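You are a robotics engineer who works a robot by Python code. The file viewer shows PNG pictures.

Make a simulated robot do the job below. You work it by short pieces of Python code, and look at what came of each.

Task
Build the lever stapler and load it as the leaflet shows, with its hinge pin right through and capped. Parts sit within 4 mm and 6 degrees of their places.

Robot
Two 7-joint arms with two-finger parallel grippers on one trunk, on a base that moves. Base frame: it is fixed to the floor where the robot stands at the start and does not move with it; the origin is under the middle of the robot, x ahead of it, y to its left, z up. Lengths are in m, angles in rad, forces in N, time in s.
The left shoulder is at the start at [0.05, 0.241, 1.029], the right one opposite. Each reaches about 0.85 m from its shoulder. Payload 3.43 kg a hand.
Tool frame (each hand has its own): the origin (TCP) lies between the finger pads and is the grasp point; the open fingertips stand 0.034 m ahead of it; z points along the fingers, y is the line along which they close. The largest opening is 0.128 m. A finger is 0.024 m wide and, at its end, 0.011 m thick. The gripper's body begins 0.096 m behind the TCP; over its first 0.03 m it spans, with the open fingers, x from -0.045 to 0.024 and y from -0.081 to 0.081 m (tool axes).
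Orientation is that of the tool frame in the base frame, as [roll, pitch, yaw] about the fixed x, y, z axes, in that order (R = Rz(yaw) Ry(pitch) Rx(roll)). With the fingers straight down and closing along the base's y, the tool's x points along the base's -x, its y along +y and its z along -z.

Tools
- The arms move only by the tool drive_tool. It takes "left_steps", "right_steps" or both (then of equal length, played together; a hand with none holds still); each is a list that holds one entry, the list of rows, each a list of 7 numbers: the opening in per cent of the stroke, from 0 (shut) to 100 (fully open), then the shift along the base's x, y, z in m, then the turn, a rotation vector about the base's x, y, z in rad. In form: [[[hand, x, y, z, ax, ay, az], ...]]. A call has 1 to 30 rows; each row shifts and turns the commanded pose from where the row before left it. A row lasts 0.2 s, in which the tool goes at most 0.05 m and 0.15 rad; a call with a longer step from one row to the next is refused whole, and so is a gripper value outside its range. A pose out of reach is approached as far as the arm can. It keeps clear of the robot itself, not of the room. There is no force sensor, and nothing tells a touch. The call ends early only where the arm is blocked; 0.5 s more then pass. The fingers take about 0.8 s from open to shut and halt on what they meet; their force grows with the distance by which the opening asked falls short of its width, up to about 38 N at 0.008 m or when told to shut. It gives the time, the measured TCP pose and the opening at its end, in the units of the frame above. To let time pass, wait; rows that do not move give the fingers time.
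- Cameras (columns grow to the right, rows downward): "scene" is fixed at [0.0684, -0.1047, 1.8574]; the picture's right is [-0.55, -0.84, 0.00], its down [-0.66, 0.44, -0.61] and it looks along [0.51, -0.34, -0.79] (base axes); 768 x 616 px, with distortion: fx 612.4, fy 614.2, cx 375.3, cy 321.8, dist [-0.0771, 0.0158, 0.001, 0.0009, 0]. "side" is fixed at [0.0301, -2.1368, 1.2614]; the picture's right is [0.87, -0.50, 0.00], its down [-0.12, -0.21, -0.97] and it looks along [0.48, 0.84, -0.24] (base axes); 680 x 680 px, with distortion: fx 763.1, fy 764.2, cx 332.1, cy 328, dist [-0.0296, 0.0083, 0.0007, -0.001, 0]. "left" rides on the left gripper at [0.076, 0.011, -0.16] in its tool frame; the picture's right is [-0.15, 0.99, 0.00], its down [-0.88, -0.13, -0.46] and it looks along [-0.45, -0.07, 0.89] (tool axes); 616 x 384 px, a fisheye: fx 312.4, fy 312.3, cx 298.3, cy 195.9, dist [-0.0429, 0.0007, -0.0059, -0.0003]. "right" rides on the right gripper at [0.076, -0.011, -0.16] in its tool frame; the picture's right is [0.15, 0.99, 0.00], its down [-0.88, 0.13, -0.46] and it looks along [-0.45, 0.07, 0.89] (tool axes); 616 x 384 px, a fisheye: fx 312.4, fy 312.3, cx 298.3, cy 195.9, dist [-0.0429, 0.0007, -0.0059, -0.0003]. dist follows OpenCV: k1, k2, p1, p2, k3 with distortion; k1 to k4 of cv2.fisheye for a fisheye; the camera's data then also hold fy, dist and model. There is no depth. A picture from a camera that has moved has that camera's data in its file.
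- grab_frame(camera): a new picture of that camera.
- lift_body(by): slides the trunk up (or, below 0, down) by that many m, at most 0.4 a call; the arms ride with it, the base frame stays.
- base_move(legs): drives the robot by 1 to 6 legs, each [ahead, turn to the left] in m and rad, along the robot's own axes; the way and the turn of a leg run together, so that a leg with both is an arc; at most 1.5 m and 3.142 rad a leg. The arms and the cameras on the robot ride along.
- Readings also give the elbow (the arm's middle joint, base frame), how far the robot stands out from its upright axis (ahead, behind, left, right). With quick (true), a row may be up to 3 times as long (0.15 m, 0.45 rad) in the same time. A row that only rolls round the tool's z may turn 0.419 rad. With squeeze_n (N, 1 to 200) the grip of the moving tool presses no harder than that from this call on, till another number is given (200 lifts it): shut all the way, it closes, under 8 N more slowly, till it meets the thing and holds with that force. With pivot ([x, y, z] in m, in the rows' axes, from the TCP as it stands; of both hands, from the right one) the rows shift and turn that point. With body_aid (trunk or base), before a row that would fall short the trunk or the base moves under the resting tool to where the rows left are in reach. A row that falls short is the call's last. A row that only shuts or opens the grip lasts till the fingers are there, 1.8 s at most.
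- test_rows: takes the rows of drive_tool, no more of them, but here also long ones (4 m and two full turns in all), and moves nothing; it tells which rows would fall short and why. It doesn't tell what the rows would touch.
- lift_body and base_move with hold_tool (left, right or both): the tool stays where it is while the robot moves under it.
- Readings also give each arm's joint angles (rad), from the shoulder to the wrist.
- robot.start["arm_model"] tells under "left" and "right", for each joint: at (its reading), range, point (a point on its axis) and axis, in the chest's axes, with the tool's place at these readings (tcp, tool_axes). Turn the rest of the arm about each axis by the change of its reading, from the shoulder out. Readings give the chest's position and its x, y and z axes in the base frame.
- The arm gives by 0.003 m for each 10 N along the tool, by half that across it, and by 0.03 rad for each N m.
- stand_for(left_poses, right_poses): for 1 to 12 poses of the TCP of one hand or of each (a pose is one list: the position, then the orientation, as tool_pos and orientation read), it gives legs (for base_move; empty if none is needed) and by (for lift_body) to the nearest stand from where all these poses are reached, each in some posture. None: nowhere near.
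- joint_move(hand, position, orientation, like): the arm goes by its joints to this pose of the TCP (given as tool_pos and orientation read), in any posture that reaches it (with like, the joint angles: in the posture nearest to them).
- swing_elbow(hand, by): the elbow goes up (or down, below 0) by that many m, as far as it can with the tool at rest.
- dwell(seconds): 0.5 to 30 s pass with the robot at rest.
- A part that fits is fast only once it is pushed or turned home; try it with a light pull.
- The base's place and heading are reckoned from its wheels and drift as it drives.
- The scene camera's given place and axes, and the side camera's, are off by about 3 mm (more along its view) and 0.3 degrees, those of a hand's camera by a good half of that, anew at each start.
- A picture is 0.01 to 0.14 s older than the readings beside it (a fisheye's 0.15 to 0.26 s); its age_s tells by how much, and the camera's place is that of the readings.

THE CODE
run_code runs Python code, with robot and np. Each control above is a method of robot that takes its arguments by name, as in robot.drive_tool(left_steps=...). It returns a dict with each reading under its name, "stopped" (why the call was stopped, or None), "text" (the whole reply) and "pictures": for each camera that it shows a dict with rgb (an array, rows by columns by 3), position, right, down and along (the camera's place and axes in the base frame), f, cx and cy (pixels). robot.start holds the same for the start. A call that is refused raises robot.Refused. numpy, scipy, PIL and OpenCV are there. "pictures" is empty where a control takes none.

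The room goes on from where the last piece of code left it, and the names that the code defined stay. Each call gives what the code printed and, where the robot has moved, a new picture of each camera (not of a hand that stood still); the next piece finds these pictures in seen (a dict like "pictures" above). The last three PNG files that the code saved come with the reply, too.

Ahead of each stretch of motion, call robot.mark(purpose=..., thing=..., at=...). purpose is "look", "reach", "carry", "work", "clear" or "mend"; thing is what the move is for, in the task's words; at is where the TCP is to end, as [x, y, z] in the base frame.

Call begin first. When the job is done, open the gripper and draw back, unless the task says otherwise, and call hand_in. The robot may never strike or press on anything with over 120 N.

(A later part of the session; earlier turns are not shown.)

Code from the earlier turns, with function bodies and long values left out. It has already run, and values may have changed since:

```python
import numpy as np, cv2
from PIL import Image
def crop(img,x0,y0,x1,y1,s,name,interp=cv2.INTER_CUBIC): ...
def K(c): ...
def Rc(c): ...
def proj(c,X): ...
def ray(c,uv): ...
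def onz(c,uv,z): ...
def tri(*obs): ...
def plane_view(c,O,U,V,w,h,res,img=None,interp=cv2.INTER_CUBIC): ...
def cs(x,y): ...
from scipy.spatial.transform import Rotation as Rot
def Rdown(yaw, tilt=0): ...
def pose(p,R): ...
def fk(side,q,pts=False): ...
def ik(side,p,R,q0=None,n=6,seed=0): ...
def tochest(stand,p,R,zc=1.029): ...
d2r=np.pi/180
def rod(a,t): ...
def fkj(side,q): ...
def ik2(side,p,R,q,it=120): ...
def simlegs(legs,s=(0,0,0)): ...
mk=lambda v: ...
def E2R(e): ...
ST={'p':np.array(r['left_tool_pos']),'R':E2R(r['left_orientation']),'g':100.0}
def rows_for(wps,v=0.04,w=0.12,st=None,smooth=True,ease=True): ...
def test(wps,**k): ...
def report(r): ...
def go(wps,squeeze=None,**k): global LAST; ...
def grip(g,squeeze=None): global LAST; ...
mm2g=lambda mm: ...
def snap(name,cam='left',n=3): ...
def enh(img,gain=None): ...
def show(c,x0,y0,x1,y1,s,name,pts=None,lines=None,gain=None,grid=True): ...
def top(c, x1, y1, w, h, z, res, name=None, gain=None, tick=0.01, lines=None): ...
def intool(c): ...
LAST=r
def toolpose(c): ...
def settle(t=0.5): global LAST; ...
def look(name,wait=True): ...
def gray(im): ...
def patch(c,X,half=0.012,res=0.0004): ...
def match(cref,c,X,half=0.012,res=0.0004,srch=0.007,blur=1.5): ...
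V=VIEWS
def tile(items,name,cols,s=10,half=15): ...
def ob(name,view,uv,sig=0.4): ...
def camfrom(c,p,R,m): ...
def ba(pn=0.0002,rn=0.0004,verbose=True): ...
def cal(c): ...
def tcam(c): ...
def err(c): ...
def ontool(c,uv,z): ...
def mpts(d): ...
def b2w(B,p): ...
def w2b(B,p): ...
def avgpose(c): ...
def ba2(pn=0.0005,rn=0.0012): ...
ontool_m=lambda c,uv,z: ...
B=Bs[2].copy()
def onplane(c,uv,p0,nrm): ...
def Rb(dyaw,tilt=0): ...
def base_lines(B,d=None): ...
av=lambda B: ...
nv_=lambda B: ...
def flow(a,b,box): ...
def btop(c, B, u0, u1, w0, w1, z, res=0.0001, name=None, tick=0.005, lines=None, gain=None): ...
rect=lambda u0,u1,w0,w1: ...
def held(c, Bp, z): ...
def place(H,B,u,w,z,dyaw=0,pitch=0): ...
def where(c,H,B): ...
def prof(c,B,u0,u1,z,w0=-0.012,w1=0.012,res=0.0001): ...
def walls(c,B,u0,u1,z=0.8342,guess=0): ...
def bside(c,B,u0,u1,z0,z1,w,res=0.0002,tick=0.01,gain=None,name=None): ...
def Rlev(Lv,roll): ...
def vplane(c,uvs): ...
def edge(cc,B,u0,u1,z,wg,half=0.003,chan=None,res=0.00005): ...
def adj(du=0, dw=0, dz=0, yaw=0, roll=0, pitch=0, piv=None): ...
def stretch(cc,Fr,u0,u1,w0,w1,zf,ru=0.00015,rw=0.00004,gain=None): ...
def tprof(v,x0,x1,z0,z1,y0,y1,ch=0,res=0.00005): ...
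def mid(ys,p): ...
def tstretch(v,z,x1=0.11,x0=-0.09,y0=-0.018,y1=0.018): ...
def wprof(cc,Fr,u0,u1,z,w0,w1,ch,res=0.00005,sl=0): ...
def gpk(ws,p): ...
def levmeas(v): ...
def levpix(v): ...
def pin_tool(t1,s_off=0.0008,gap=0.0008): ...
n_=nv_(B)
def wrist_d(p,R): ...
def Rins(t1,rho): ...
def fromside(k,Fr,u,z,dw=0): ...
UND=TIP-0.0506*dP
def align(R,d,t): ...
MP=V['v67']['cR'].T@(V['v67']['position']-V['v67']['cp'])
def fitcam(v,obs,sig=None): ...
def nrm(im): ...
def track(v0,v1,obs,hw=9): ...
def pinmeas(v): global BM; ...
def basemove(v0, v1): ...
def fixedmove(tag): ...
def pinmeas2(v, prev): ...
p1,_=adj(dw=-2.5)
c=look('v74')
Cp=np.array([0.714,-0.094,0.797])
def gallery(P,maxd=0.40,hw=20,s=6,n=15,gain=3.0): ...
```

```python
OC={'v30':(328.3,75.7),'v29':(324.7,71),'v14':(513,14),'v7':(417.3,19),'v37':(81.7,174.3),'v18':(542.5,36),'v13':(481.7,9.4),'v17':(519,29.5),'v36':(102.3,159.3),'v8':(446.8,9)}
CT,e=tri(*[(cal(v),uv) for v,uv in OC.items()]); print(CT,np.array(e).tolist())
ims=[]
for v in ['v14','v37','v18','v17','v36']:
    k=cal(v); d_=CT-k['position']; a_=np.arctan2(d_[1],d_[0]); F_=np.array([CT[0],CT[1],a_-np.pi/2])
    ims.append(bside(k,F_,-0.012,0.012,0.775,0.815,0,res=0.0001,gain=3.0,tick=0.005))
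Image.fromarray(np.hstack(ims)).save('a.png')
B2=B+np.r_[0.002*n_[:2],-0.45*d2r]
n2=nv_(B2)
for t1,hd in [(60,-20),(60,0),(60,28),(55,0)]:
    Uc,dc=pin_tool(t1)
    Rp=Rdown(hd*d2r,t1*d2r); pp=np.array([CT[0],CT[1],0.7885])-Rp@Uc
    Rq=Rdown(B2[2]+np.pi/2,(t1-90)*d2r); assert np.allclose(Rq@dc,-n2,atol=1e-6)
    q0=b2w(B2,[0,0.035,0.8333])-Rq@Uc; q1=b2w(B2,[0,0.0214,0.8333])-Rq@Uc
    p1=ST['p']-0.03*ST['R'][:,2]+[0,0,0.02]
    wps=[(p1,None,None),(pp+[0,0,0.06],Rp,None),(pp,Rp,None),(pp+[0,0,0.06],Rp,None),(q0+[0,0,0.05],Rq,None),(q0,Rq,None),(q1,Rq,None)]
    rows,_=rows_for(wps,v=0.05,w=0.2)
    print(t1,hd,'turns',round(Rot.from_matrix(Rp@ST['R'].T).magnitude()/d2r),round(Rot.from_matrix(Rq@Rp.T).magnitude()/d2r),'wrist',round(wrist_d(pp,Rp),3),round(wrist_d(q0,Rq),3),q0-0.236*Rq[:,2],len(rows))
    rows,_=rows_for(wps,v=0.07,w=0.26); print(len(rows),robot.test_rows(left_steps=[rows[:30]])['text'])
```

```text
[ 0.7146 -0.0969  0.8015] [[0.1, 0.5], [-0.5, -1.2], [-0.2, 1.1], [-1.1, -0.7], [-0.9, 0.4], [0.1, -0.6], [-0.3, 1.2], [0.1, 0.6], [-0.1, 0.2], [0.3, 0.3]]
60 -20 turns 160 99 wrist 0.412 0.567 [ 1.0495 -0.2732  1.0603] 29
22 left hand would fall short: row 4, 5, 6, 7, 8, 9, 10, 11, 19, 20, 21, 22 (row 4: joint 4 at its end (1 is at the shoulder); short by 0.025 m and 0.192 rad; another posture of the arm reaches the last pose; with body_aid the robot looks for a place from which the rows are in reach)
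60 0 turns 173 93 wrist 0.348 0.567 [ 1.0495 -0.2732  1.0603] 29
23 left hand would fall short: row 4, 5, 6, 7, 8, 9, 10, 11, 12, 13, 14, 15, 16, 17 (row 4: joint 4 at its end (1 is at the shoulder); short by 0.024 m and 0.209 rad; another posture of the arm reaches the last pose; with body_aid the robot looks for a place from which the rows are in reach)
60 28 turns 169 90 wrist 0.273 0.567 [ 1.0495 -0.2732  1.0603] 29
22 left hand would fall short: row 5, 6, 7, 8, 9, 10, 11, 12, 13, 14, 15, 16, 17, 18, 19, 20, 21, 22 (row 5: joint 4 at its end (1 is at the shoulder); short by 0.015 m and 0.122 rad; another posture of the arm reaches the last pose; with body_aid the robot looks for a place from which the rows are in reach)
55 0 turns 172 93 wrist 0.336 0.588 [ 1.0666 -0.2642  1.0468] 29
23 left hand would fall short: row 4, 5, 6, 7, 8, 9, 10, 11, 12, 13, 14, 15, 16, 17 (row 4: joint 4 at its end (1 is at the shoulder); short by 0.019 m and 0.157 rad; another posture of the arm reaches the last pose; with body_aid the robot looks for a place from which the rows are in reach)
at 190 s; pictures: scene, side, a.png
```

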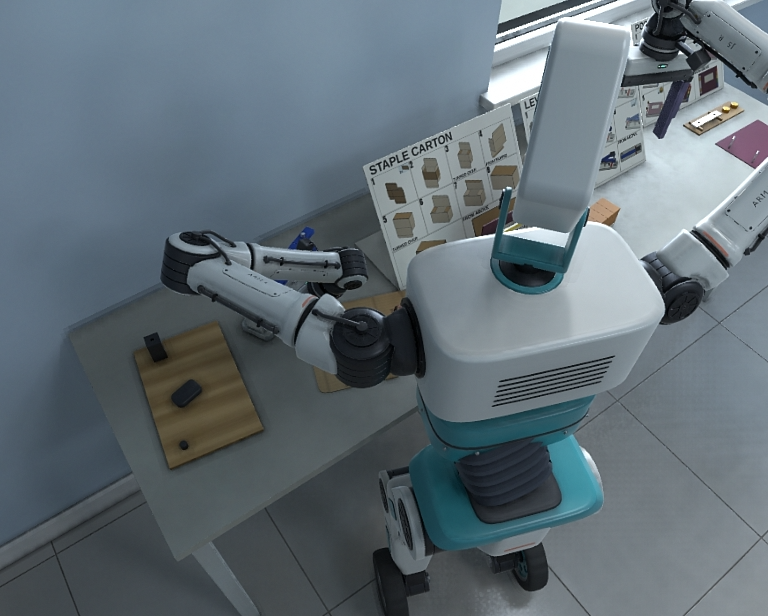

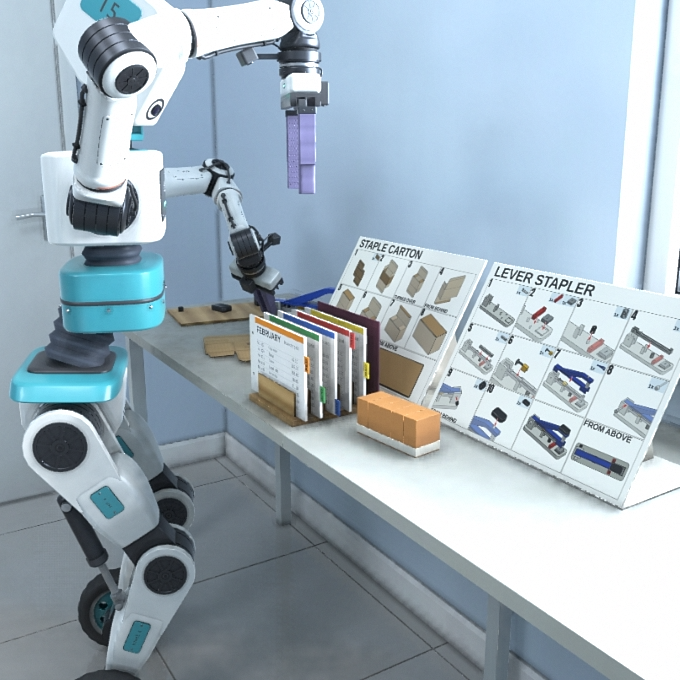

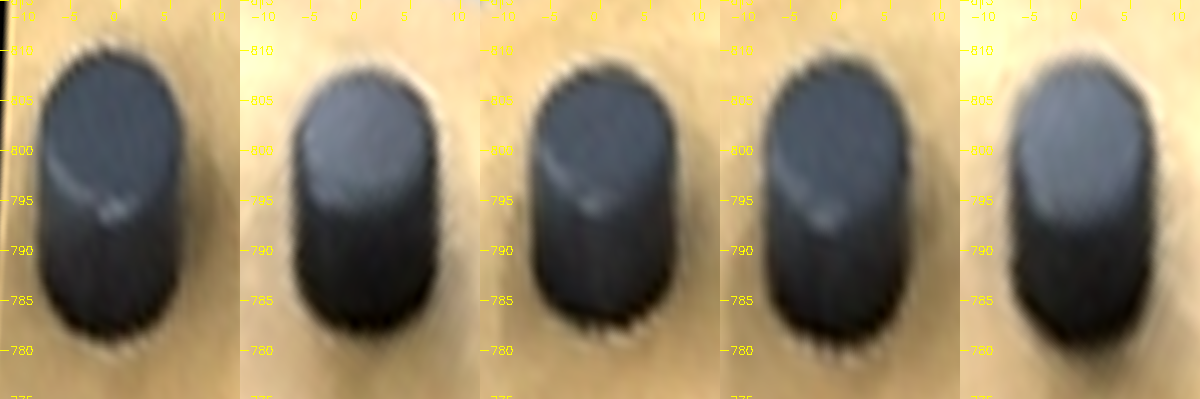

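```python
def chk(wps,v=0.045,w=0.14,st=None,pr=True):
    rows,_=rows_for(wps,v=v,w=w,st=st)
    s=st or ST; p=s['p'].copy(); R=s['R'].copy(); ds=[]
    for r in rows:
        p=p+r[1:4]; R=Rot.from_rotvec(r[4:]).as_matrix()@R; ds.append(round(wrist_d(p,R),3))
    k=int(np.ceil(len(rows)/30))
    if k>1:
        m=[]
        for i in range(0,len(rows),k):
            ch=rows[i:i+k]; Rr=Rot.identity()
            for r in ch: Rr=Rot.from_rotvec(r[4:])*Rr
            m.append([ch[-1][0]]+list(map(float,np.sum([r[1:4] for r in ch],0)))+list(map(float,Rr.as_rotvec())))
    else: m=rows
    print(len(rows),'rows; wrist',min(ds),max(ds),'|',robot.test_rows(left_steps=[m])['text'])
for t1,hd in [(60,-45),(60,-25),(60,0),(60,28)]:
    Uc,dc=pin_tool(t1)
    Rp=Rdown(hd*d2r,t1*d2r); pp=np.array([CT[0],CT[1],0.789])-Rp@Uc
    Rq=Rdown(B2[2]+np.pi/2,(t1-90)*d2r)
    q0=b2w(B2,[0,0.035,0.8333])-Rq@Uc; q1=b2w(B2,[0,0.0214,0.8333])-Rq@Uc
    p1=ST['p']-0.025*ST['R'][:,2]+[0,0,0.025]
    wps=[(p1,None,None),([0.80,-0.25,0.92],Rdown(-85*d2r,10*d2r),None),([0.74,-0.12,0.89],Rdown((hd-20)*d2r,42*d2r),None),(pp+[0,0,0.02],Rp,None),(pp,Rp,None),(pp+[0,0,0.03],Rp,None),([0.84,-0.2,0.91],Rdown((hd+28)/2*d2r,12*d2r),None),(q0+[0,0,0.04],Rq,None),(q0,Rq,None),(q1,Rq,None)]
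    print(t1,hd); chk(wps)
```

```text
60 -45
38 rows; wrist 0.276 0.566 | left hand would fall short: row 19 (row 19: joint 1, 5 at its end (1 is at the shoulder); short by 0.01 m and 0.017 rad; another posture of the arm reaches the last pose; with body_aid the robot looks for a place from which the rows are in reach)
60 -25
38 rows; wrist 0.276 0.566 | left hand would fall short: row 11, 12, 19 (row 11: joint 2, 5 at its end (1 is at the shoulder); short by 0.013 m and 0.087 rad; another posture of the arm reaches the last pose; with body_aid the robot looks for a place from which the rows are in reach)
60 0
40 rows; wrist 0.262 0.566 | left hand would fall short: row 12, 13, 14, 16, 17, 18 (row 12: joint 2, 5 at its end (1 is at the shoulder); short by 0.029 m and 0.192 rad; another posture of the arm reaches the last pose; with body_aid the robot looks for a place from which the rows are in reach)
60 28
42 rows; wrist 0.216 0.566 | left hand would fall short: row 16, 17, 18, 19 (row 16: joint 4 at its end (1 is at the shoulder); short by 0.059 m and 0.262 rad; another posture of the arm reaches the last pose; with body_aid the robot looks for a place from which the rows are in reach)
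at 190 s; pictures: scene, side
```

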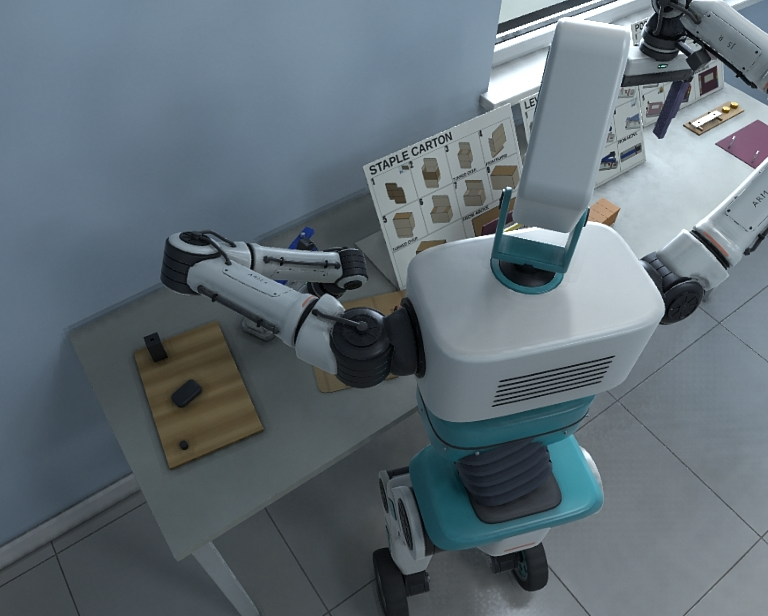

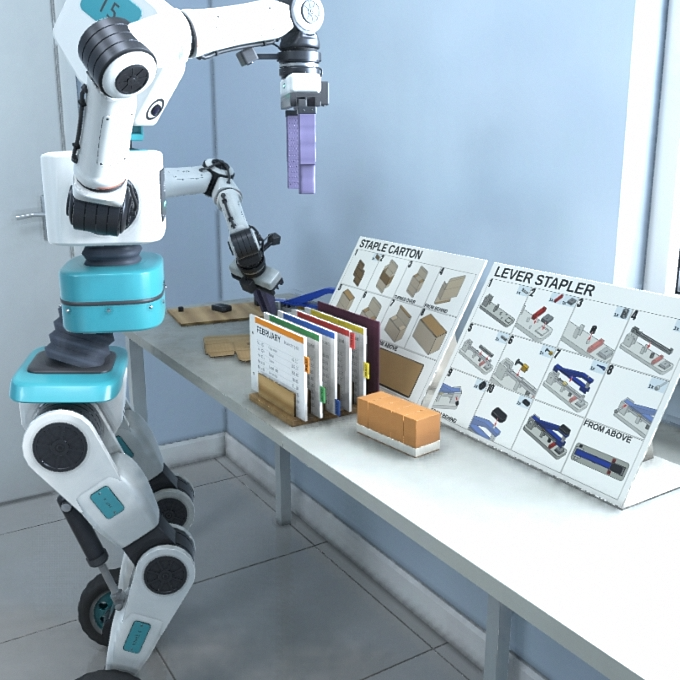

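```python
STAND=(0.3642,-0.5789,-0.362)
qn=np.array(LAST['left_joint angles'])
def follow(wps,q,st=None,pr=()):
    s=dict(st or ST); out=[]
    for i,wp in enumerate(wps):
        rows,e=rows_for([wp],v=0.04,w=0.2,st=s); p=s['p'].copy(); R=s['R'].copy(); mm=9; me=0
        for r in rows:
            p=p+r[1:4]; R=Rot.from_rotvec(r[4:]).as_matrix()@R
            er,mg,q,el=ik2('left',*tochest(STAND,p,R,1.149),q,it=30); mm=min(mm,mg); me=max(me,er)
        s=e; out.append((round(me,4),round(mm,2),np.round(q,2)))
    return out
def Rcap(t1,rho,Bx): return Rot.from_rotvec(nv_(Bx)*rho*d2r).as_matrix()@Rdown(Bx[2]+np.pi/2,(t1-90)*d2r)
qA_=np.array([1.4,0.864,-1.367,0.934,1.419,-1.518,1.0])
for t1 in [55,60,65,70,75]:
    for rho in [-40,-20,0,20]:
        Uc,dc=pin_tool(t1); Rq=Rcap(t1,rho,B2); q0=b2w(B2,[0,0.035,0.8333])-Rq@Uc
        er,mg,q,el=ik2('left',*tochest(STAND,q0,Rq,1.149),qA_)
        print('place',t1,rho,round(er,4),round(mg,2),np.round(q,2),'wrist',np.round(q0-0.236*Rq[:,2],3))
for t1 in [60,65,70]:
    for hd in [-90,-70,-45,-20]:
        Uc,dc=pin_tool(t1); Rp=Rdown(hd*d2r,t1*d2r); pp=np.array([CT[0],CT[1],0.789])-Rp@Uc
        er,mg,q,el=ik2('left',*tochest(STAND,pp,Rp,1.149),np.array([1.571,1.876,-1.981,1.377,2.637,-0.836,-1.501]))
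        print('pick',t1,hd,round(er,4),round(mg,2),np.round(q,2),'cam',np.round(pp+Rp@MP,3))
```

```text
place 55 -40 0.0 0.35 [ 1.01  1.14 -1.2   0.81  2.33 -1.66  0.18] wrist [ 1.003 -0.143  0.997]
place 55 -20 0.0 0.33 [ 1.35  1.06 -1.63  0.83  2.26 -1.67  0.44] wrist [ 1.033 -0.2    1.034]
place 55 0 0.0 0.24 [ 1.53  0.85 -2.01  0.67  2.28 -1.77  0.6 ] wrist [ 1.067 -0.264  1.047]
place 55 20 0.0083 0.0 [ 1.4   0.48 -2.11  0.13  2.18 -2.01  0.58] wrist [ 1.101 -0.329  1.034]
place 60 -40 0.0 0.48 [ 0.88  1.23 -1.06  1.    2.3  -1.53  0.25] wrist [ 0.982 -0.144  1.007]
place 60 -20 0.0 0.42 [ 1.27  1.16 -1.47  1.01  2.14 -1.59  0.55] wrist [ 1.013 -0.204  1.047]
place 60 0 0.0 0.33 [ 1.56  0.94 -1.94  0.88  2.16 -1.68  0.72] wrist [ 1.05  -0.273  1.06 ]
place 60 20 0.0 0.14 [ 1.54  0.63 -2.16  0.54  2.18 -1.87  0.77] wrist [ 1.086 -0.342  1.047]
place 65 -40 0.0 0.55 [ 0.81  1.32 -1.03  1.16  2.32 -1.38  0.29] wrist [ 0.96  -0.147  1.016]
place 65 -20 0.0 0.5 [ 1.2   1.23 -1.35  1.17  2.05 -1.51  0.64] wrist [ 0.994 -0.21   1.058]
place 65 0 0.0 0.39 [ 1.56  1.03 -1.84  1.05  2.03 -1.62  0.82] wrist [ 1.031 -0.283  1.072]
place 65 20 0.0 0.23 [ 1.61  0.72 -2.13  0.77  2.09 -1.78  0.89] wrist [ 1.069 -0.355  1.058]
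place 70 -40 0.0 0.52 [ 0.8   1.42 -1.08  1.3   2.34 -1.23  0.32] wrist [ 0.938 -0.151  1.024]
place 70 -20 0.0 0.58 [ 1.15  1.3  -1.28  1.31  1.99 -1.43  0.71] wrist [ 0.973 -0.217  1.067]
place 70 0 0.0 0.42 [ 1.53  1.09 -1.74  1.2   1.91 -1.58  0.92] wrist [ 1.013 -0.293  1.082]
place 70 20 0.0 0.29 [ 1.66  0.78 -2.1   0.94  2.   -1.72  0.99] wrist [ 1.052 -0.368  1.067]
place 75 -40 0.0 0.5 [ 0.85  1.5  -1.18  1.43  2.36 -1.08  0.34] wrist [ 0.916 -0.157  1.03 ]
place 75 -20 0.0 0.67 [ 1.12  1.36 -1.26  1.44  1.93 -1.34  0.79] wrist [ 0.952 -0.225  1.075]
place 75 0 0.0 0.45 [ 1.49  1.15 -1.65  1.33  1.8  -1.55  1.01] wrist [ 0.993 -0.303  1.09 ]
place 75 20 0.0 0.33 [ 1.69  0.83 -2.08  1.09  1.9  -1.67  1.08] wrist [ 1.034 -0.381  1.075]
pick 60 -90 0.0 0.0 [ 2.46  2.06 -2.48  0.7   2.12 -2.   -2.31] cam [0.726 0.102 0.831]
pick 60 -70 0.0 0.31 [ 2.08  2.25 -2.24  1.03  2.37 -1.68 -2.09] cam [0.657 0.094 0.831]
pick 60 -45 0.0 0.08 [ 1.79  2.49 -2.21  1.42  2.62 -1.19 -1.96] cam [0.582 0.052 0.831]
pick 60 -20 0.0523 0.0 [ 1.61  2.57 -2.29  1.8   2.86 -0.65 -2.02] cam [ 0.532 -0.018  0.831]
pick 65 -90 0.0589 0.0 [ 2.79  2.03 -2.57  0.4   1.94 -2.01 -2.43] cam [0.726 0.105 0.814]
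pick 65 -70 0.0 0.22 [ 2.21  2.25 -2.29  0.89  2.36 -1.79 -2.12] cam [0.656 0.097 0.814]
pick 65 -45 0.0 0.06 [ 1.88  2.51 -2.23  1.34  2.64 -1.28 -2.  ] cam [0.58  0.054 0.814]
pick 65 -20 0.0711 0.0 [ 1.69  2.57 -2.32  1.74  2.86 -0.74 -2.08] cam [ 0.529 -0.017  0.814]
pick 70 -90 0.0856 0.0 [ 2.97  1.98 -2.57  0.03  1.63 -2.01 -2.63] cam [0.726 0.106 0.796]
pick 70 -70 0.0 0.1 [ 2.35  2.23 -2.34  0.73  2.34 -1.91 -2.17] cam [0.656 0.098 0.796]
pick 70 -45 0.0 0.04 [ 1.98  2.52 -2.25  1.24  2.64 -1.38 -2.04] cam [0.579 0.055 0.796]
pick 70 -20 0.0865 0.0 [ 1.77  2.57 -2.34  1.67  2.86 -0.83 -2.14] cam [ 0.528 -0.017  0.796]
at 190 s; pictures: none, as the robot has not moved
```

```python
T1=60; Uc,dc=pin_tool(T1,s_off=0.002,gap=0.0008)
Rp=Rdown(-65*d2r,T1*d2r); pp=np.array([CT[0],CT[1],0.789])-Rp@Uc
Rq=Rcap(T1,-20,B2); q0=b2w(B2,[0,0.035,0.8333])-Rq@Uc; q1=b2w(B2,[0,0.0214,0.8333])-Rq@Uc
p1=ST['p']-0.025*ST['R'][:,2]+[0,0,0.025]
wA=[(p1,None,None),([0.80,-0.26,0.915],Rdown(-90*d2r,10*d2r),None),([0.725,-0.11,0.875],Rdown(-68*d2r,48*d2r),None),(pp+[0,0,0.018],Rp,None)]
wB=[(pp,Rp,None),(pp+[0,0,0.03],Rp,None),([0.83,-0.19,0.90],Rdown(-30*d2r,20*d2r),None),(q0+[0,0,0.035]+0.01*n2,Rq,None),(q0,Rq,None),(q1,Rq,None)]
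chk(wA+wB[:1]); chk(wA+wB)
for o in follow(wA+wB,qn): print(o)
```

```text
20 rows; wrist 0.276 0.538 | every row is in reach
38 rows; wrist 0.276 0.552 | every row is in reach
(np.float64(0.0), np.float64(0.19), array([ 1.88,  0.78, -2.25,  2.32,  1.09, -1.76, -0.83]))
(np.float64(0.0), np.float64(0.18), array([ 1.81,  1.86, -1.76,  2.09,  1.67, -1.53, -0.96]))
(np.float64(0.0), np.float64(0.26), array([ 1.66,  2.3 , -1.94,  1.53,  2.38, -1.38, -1.81]))
(np.float64(0.0), np.float64(0.27), array([ 1.94,  2.3 , -2.17,  1.16,  2.46, -1.58, -2.03]))
(np.float64(0.0), np.float64(0.26), array([ 2.01,  2.3 , -2.22,  1.12,  2.42, -1.58, -2.05]))
(np.float64(0.0), np.float64(0.25), array([ 1.92,  2.31, -2.13,  1.19,  2.46, -1.59, -2.  ]))
(np.float64(0.0), np.float64(0.23), array([ 0.85,  2.11, -1.25,  2.07,  1.83, -0.78, -0.23]))
(np.float64(0.0), np.float64(0.26), array([ 1.17,  1.13, -1.16,  0.98,  1.99, -1.74,  0.61]))
(np.float64(0.0), np.float64(0.36), array([ 1.13,  1.14, -1.23,  1.01,  2.03, -1.64,  0.58]))
(np.float64(0.0), np.float64(0.41), array([ 1.13,  1.19, -1.26,  1.11,  2.06, -1.6 ,  0.61]))
at 190 s; pictures: scene, side
```

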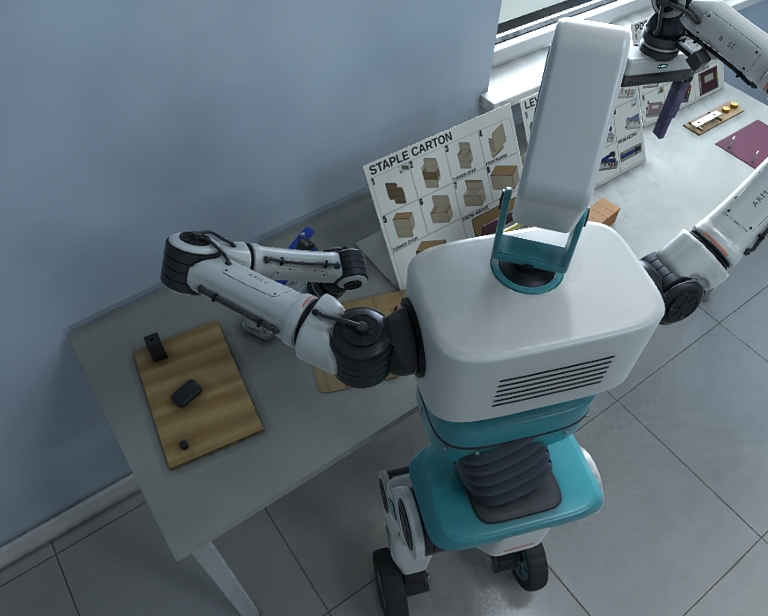

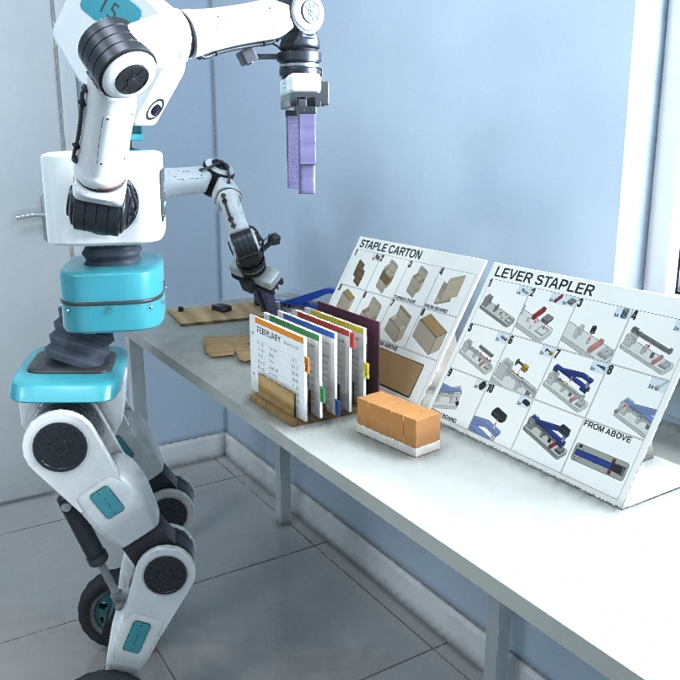

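```python
robot.mark(purpose='clear',thing='hinge pin',at=list(map(float,p1)))
grip(mm2g(28))
go([(p1,None,None)],v=0.02)
c=look('v75',wait=False); show(c,225,40,345,170,8,'b.png')
robot.mark(purpose='reach',thing='cap',at=list(map(float,pp)))
ERR=np.array([-0.001,0.0015,0.0018])
go(wA[1:3]+[(pp-ERR+[0,0,0.018],Rp,mm2g(32))],v=0.035,w=0.13)
c=look('v76'); k=cal('v76')
d_=CT-k['position']; az=np.arctan2(d_[1],d_[0]); Fr=np.array([CT[0],CT[1],az-np.pi/2]); print('az',az/d2r,'elev',np.arcsin(d_[2]/np.linalg.norm(d_))/d2r,np.linalg.norm(d_))
bside(k,Fr,-0.035,0.035,0.775,0.83,0,res=0.00007,gain=3.0,tick=0.005,name='a.png')
cs3=snap('sd9','side',n=7); show(cs3,155,280,215,320,18,'c.png')
```

```text
t 191.3 stop None p [ 0.8433 -0.3876  0.8494] err mm [-1.5  2.1  2. ] rot deg [-0.08  0.33 -0.06] open 0.0287 q [1.667, 0.864, -2.183, 2.251, 0.902, -1.761, -0.892] el [0.7775, -0.2364, 1.1654]
t 192.4 stop None p [ 0.8313 -0.4007  0.8932] err mm [-1.7  1.   2.3] rot deg [-0.08  0.33 -0.06] open 0.0287 q [1.744, 0.855, -2.1, 2.328, 1.031, -1.855, -0.888] el [0.7788, -0.2375, 1.1815]
v75 cam-tool [ 0.8326 -0.4001  0.8946] err mm [-0.4  1.5  3.7] rot [-0.14  0.33 -0.06] open 0.0287
t 197.2 stop None p [ 0.7056 -0.0771  0.8361] err mm [-1.   1.8  2.7] rot deg [-0.12 -0.39  0.  ] open 0.0325 q [2.183, 2.403, -2.051, 1.157, 2.175, -1.719, -1.902] el [0.4155, -0.1015, 1.0209]
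v76 cam-tool [ 0.7058 -0.0787  0.8372] err mm [-0.8  0.3  3.8] rot [-0.06 -0.28  0.06] open 0.0325
az -68.47011619017513 elev -14.122084450902275 0.20070110860306806
at 198 s; pictures: scene, left, side, b.png, a.png, c.png
```

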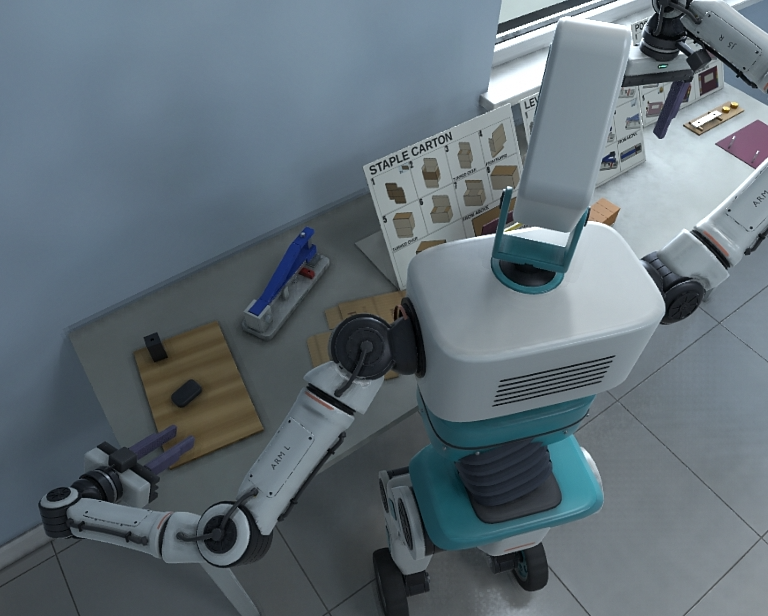

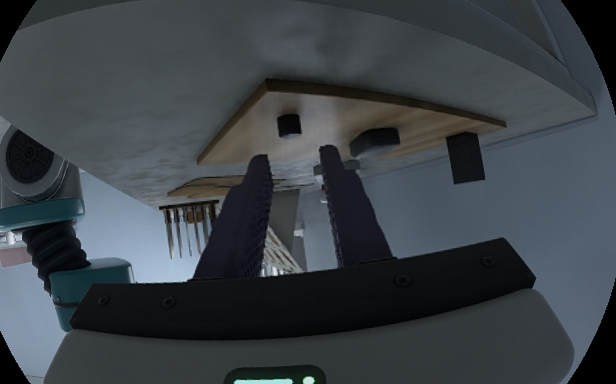

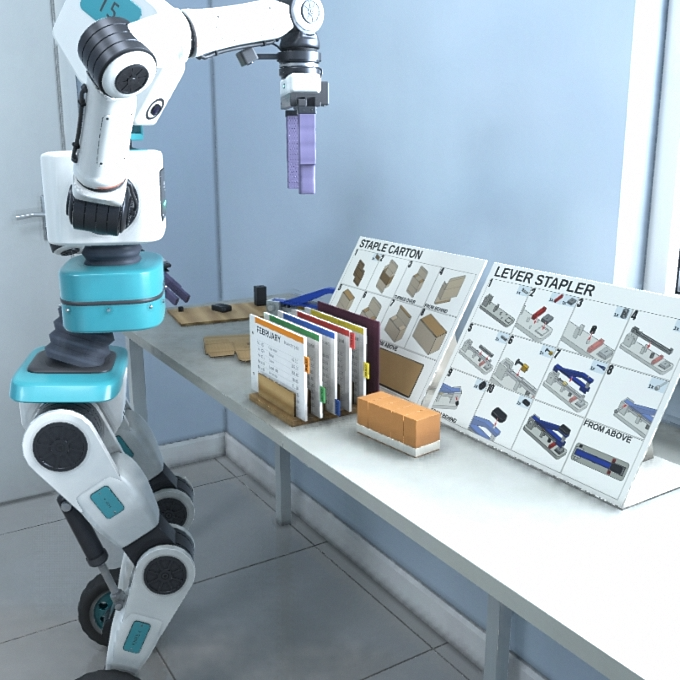

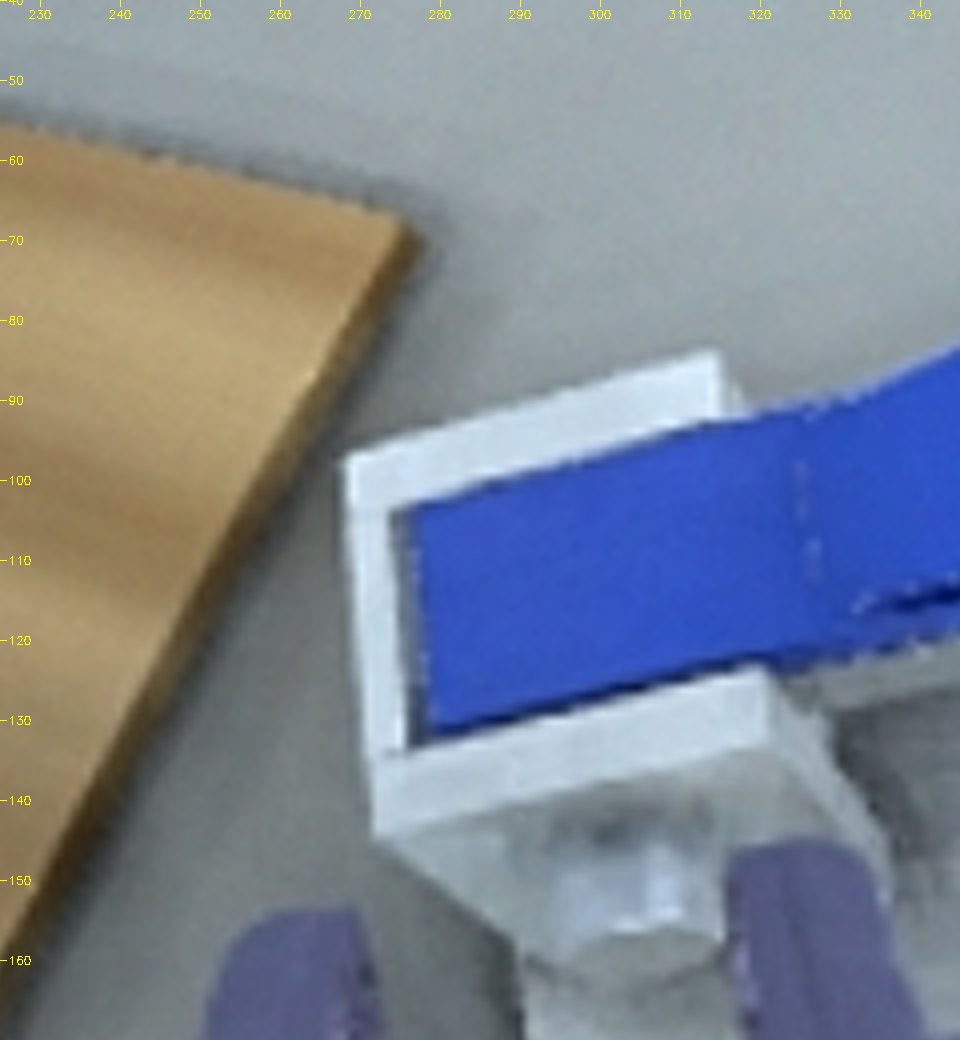

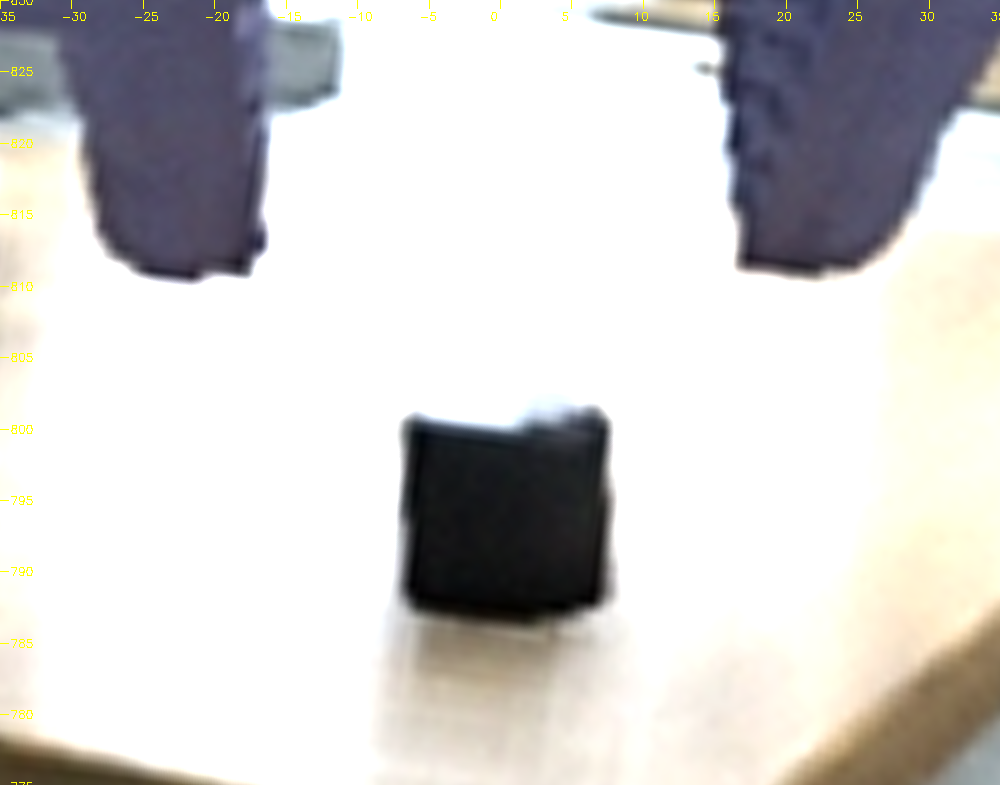

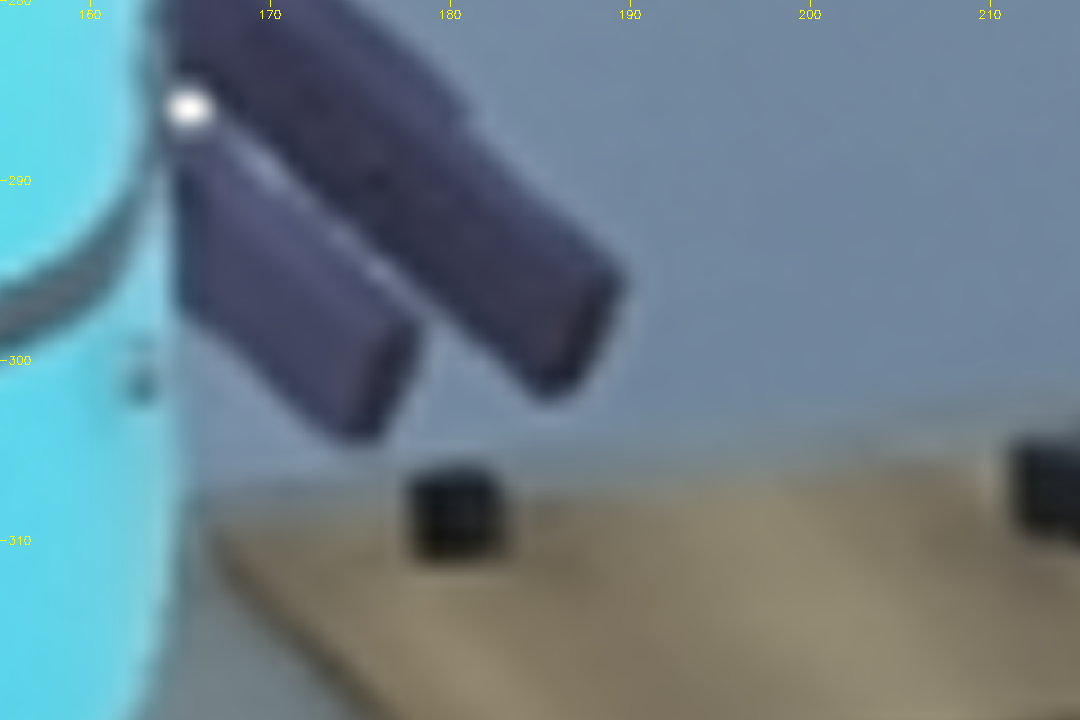

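```python
def capintool(v):
    c=V[v]
    for p,R in[(c['cp'],c['cR']),(c['tp'],c['tR'])]:
        q=R.T@(np.array([CT[0],CT[1],0.7888])-p); t=T1*d2r
        print(v,np.round(q*1e3,2),'s',round((q@[np.cos(t),0,-np.sin(t)])*1e3,2),'depth',round((q@dc)*1e3,2))
capintool('v76'); print('design',Uc,Uc@[np.cos(T1*d2r),0,-np.sin(T1*d2r)],Uc@dc)
h_=np.array([np.cos(az),np.sin(az),0])
p=ST['p']+0.0003*h_+0.0006*av(Fr)+[0,0,-0.0198]
go([(p,None,mm2g(24))],v=0.006)
c=look('v77'); k=cal('v77'); capintool('v77')
bside(k,Fr,-0.035,0.035,0.775,0.83,0,res=0.00007,gain=1.7,tick=0.005,name='a.png')
cs3=snap('sd10','side',n=7); show(cs3,155,280,215,320,18,'c.png')
sc=snap('sc4','scene',n=7); show(sc,155,415,215,470,16,'b.png')
```

```text
v76 [31.91  0.11 41.63] s -20.1 depth 48.45
v76 [30.17 -0.43 42.47] s -21.7 depth 47.36
design [0.0137 0.     0.0327] -0.02144486372867091 0.02819230484541327
t 199.0 stop None p [ 0.7051 -0.0784  0.8153] err mm [-1.   1.   1.7] rot deg [-0.2  -0.36 -0.04] open 0.0245 q [2.208, 2.395, -2.117, 1.105, 2.178, -1.7, -1.96] el [0.4189, -0.104, 1.0163]
v77 cam-tool [ 0.7052 -0.0783  0.817 ] err mm [-0.9  1.1  3.4] rot [-0.21 -0.31  0.05] open 0.0245
v77 [14.16  0.61 32.04] s -20.66 depth 28.28
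v77 [12.66  0.56 31.23] s -20.72 depth 26.58
at 200 s; pictures: scene, left, side, a.png, c.png, b.png
```

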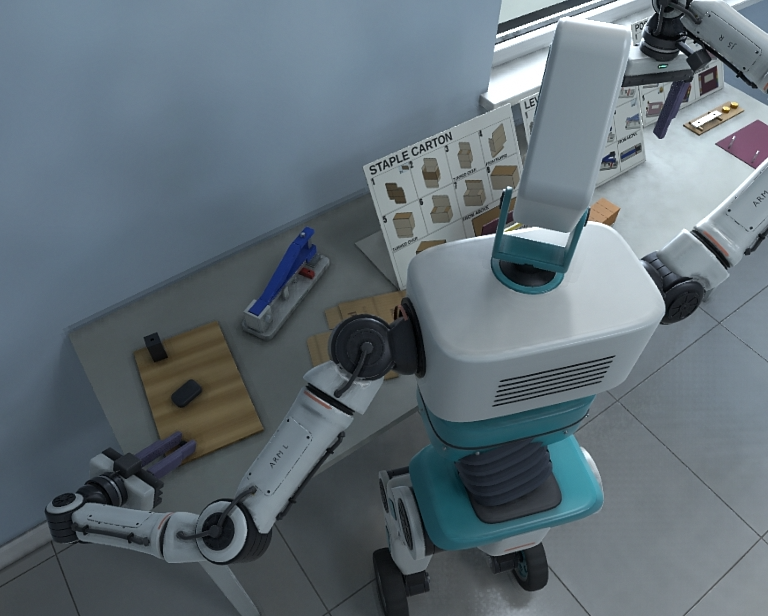

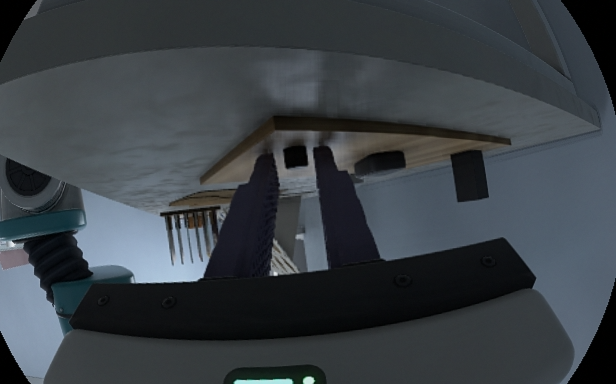

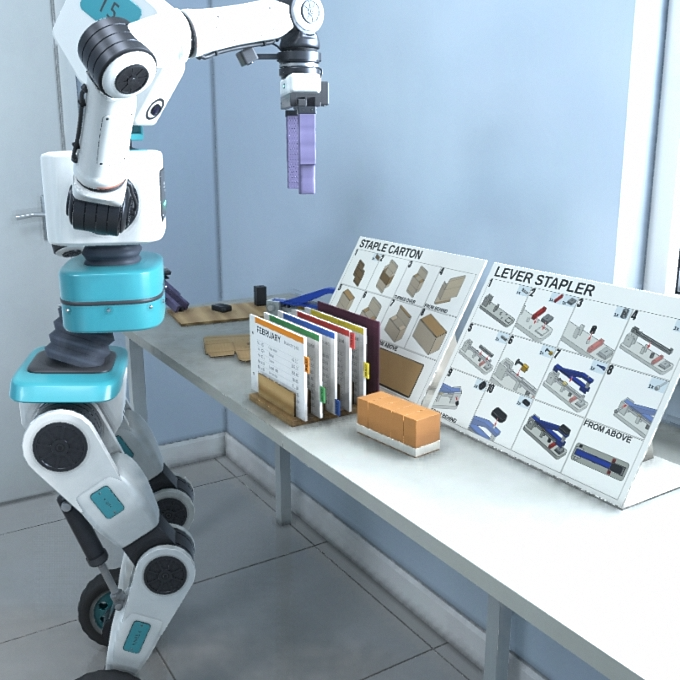

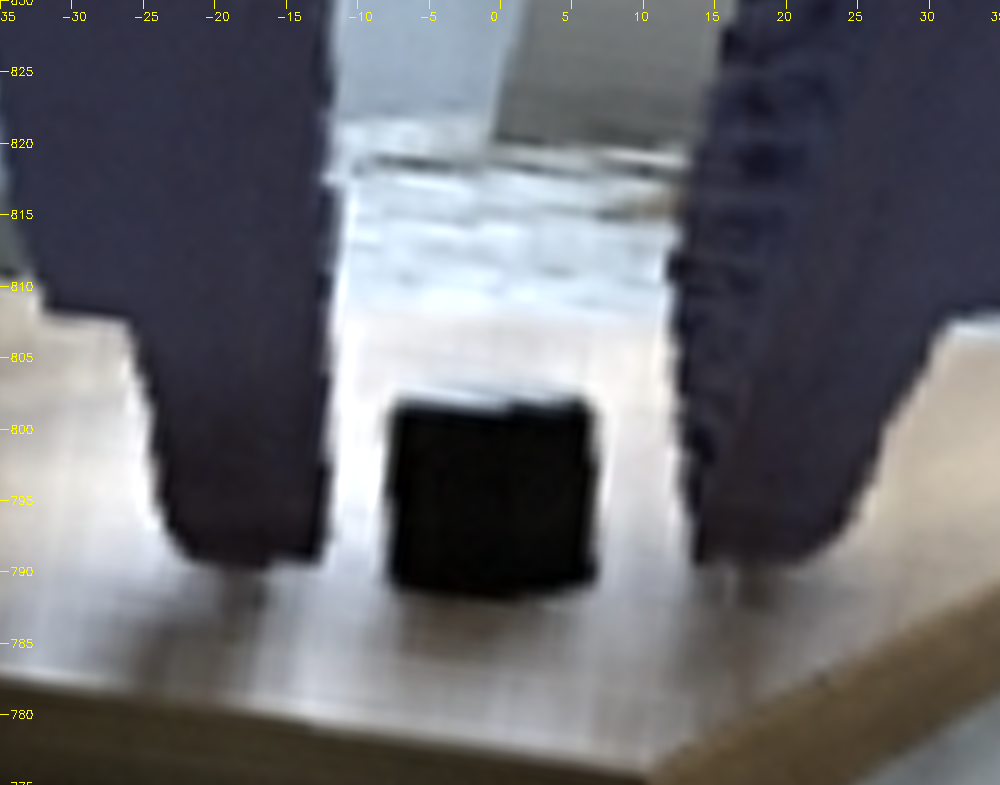

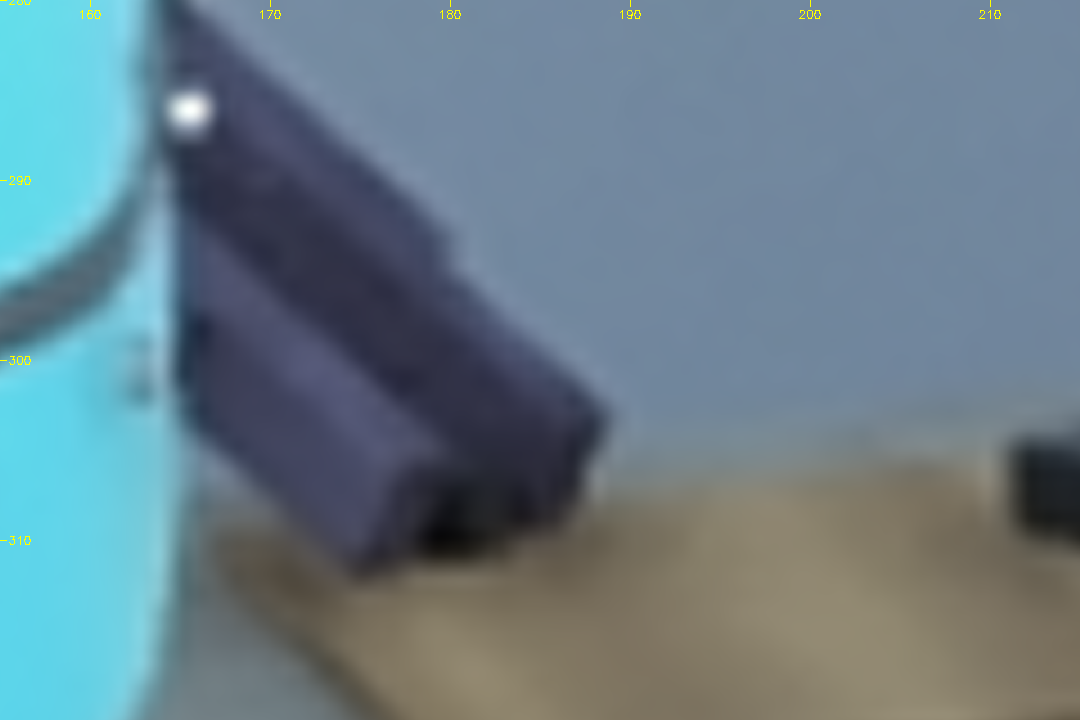

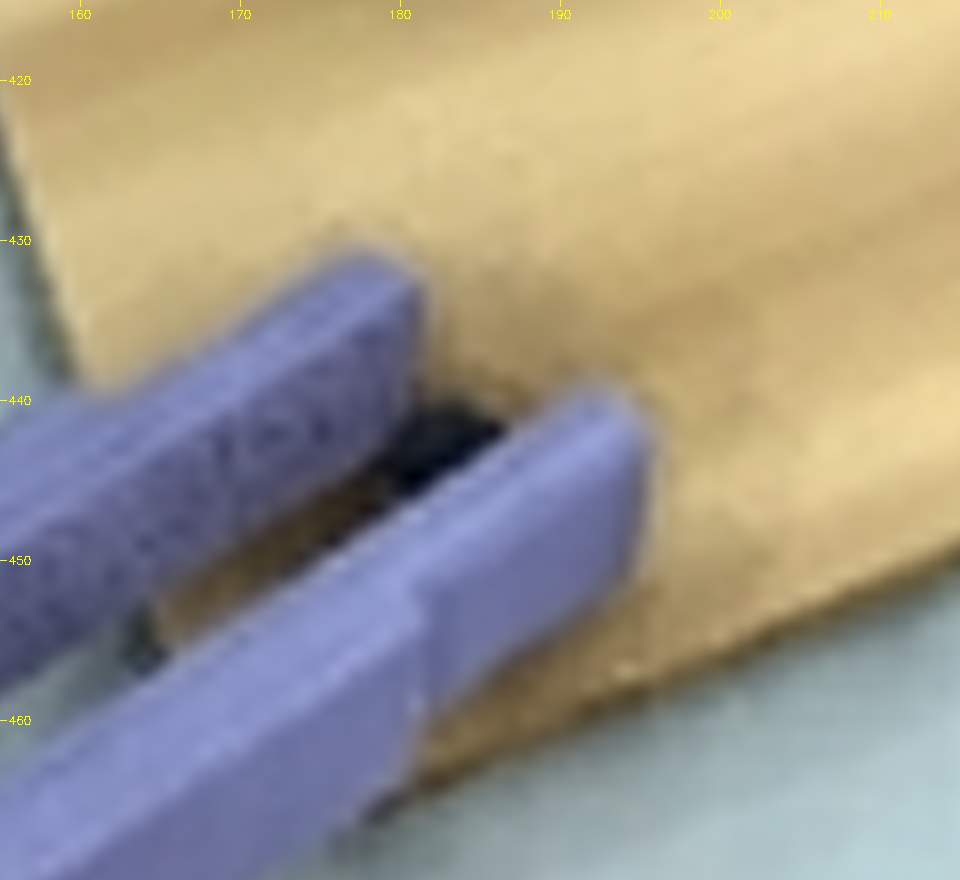

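```python
grip(0)
c=look('v78'); k=cal('v78'); capintool('v78')
bside(k,Fr,-0.035,0.035,0.775,0.83,0,res=0.00007,gain=2.4,tick=0.005,name='a.png')
cs3=snap('sd11','side',n=7); show(cs3,155,280,215,320,18,'c.png')
```

```text
t 200.3 stop None p [ 0.705  -0.0783  0.8153] err mm [-1.1  1.1  1.7] rot deg [-0.08 -0.34  0.01] open 0.0137 q [2.206, 2.395, -2.115, 1.105, 2.178, -1.698, -1.96] el [0.4189, -0.104, 1.0163]
v78 cam-tool [ 0.7051 -0.0783  0.8169] err mm [-1.   1.1  3.3] rot [-0.2  -0.3   0.05] open 0.0137
v78 [14.11  0.7  32.06] s -20.71 depth 28.25
v78 [12.64  0.65 31.27] s -20.76 depth 26.58
at 201 s; pictures: scene, left, side, a.png, c.png
```

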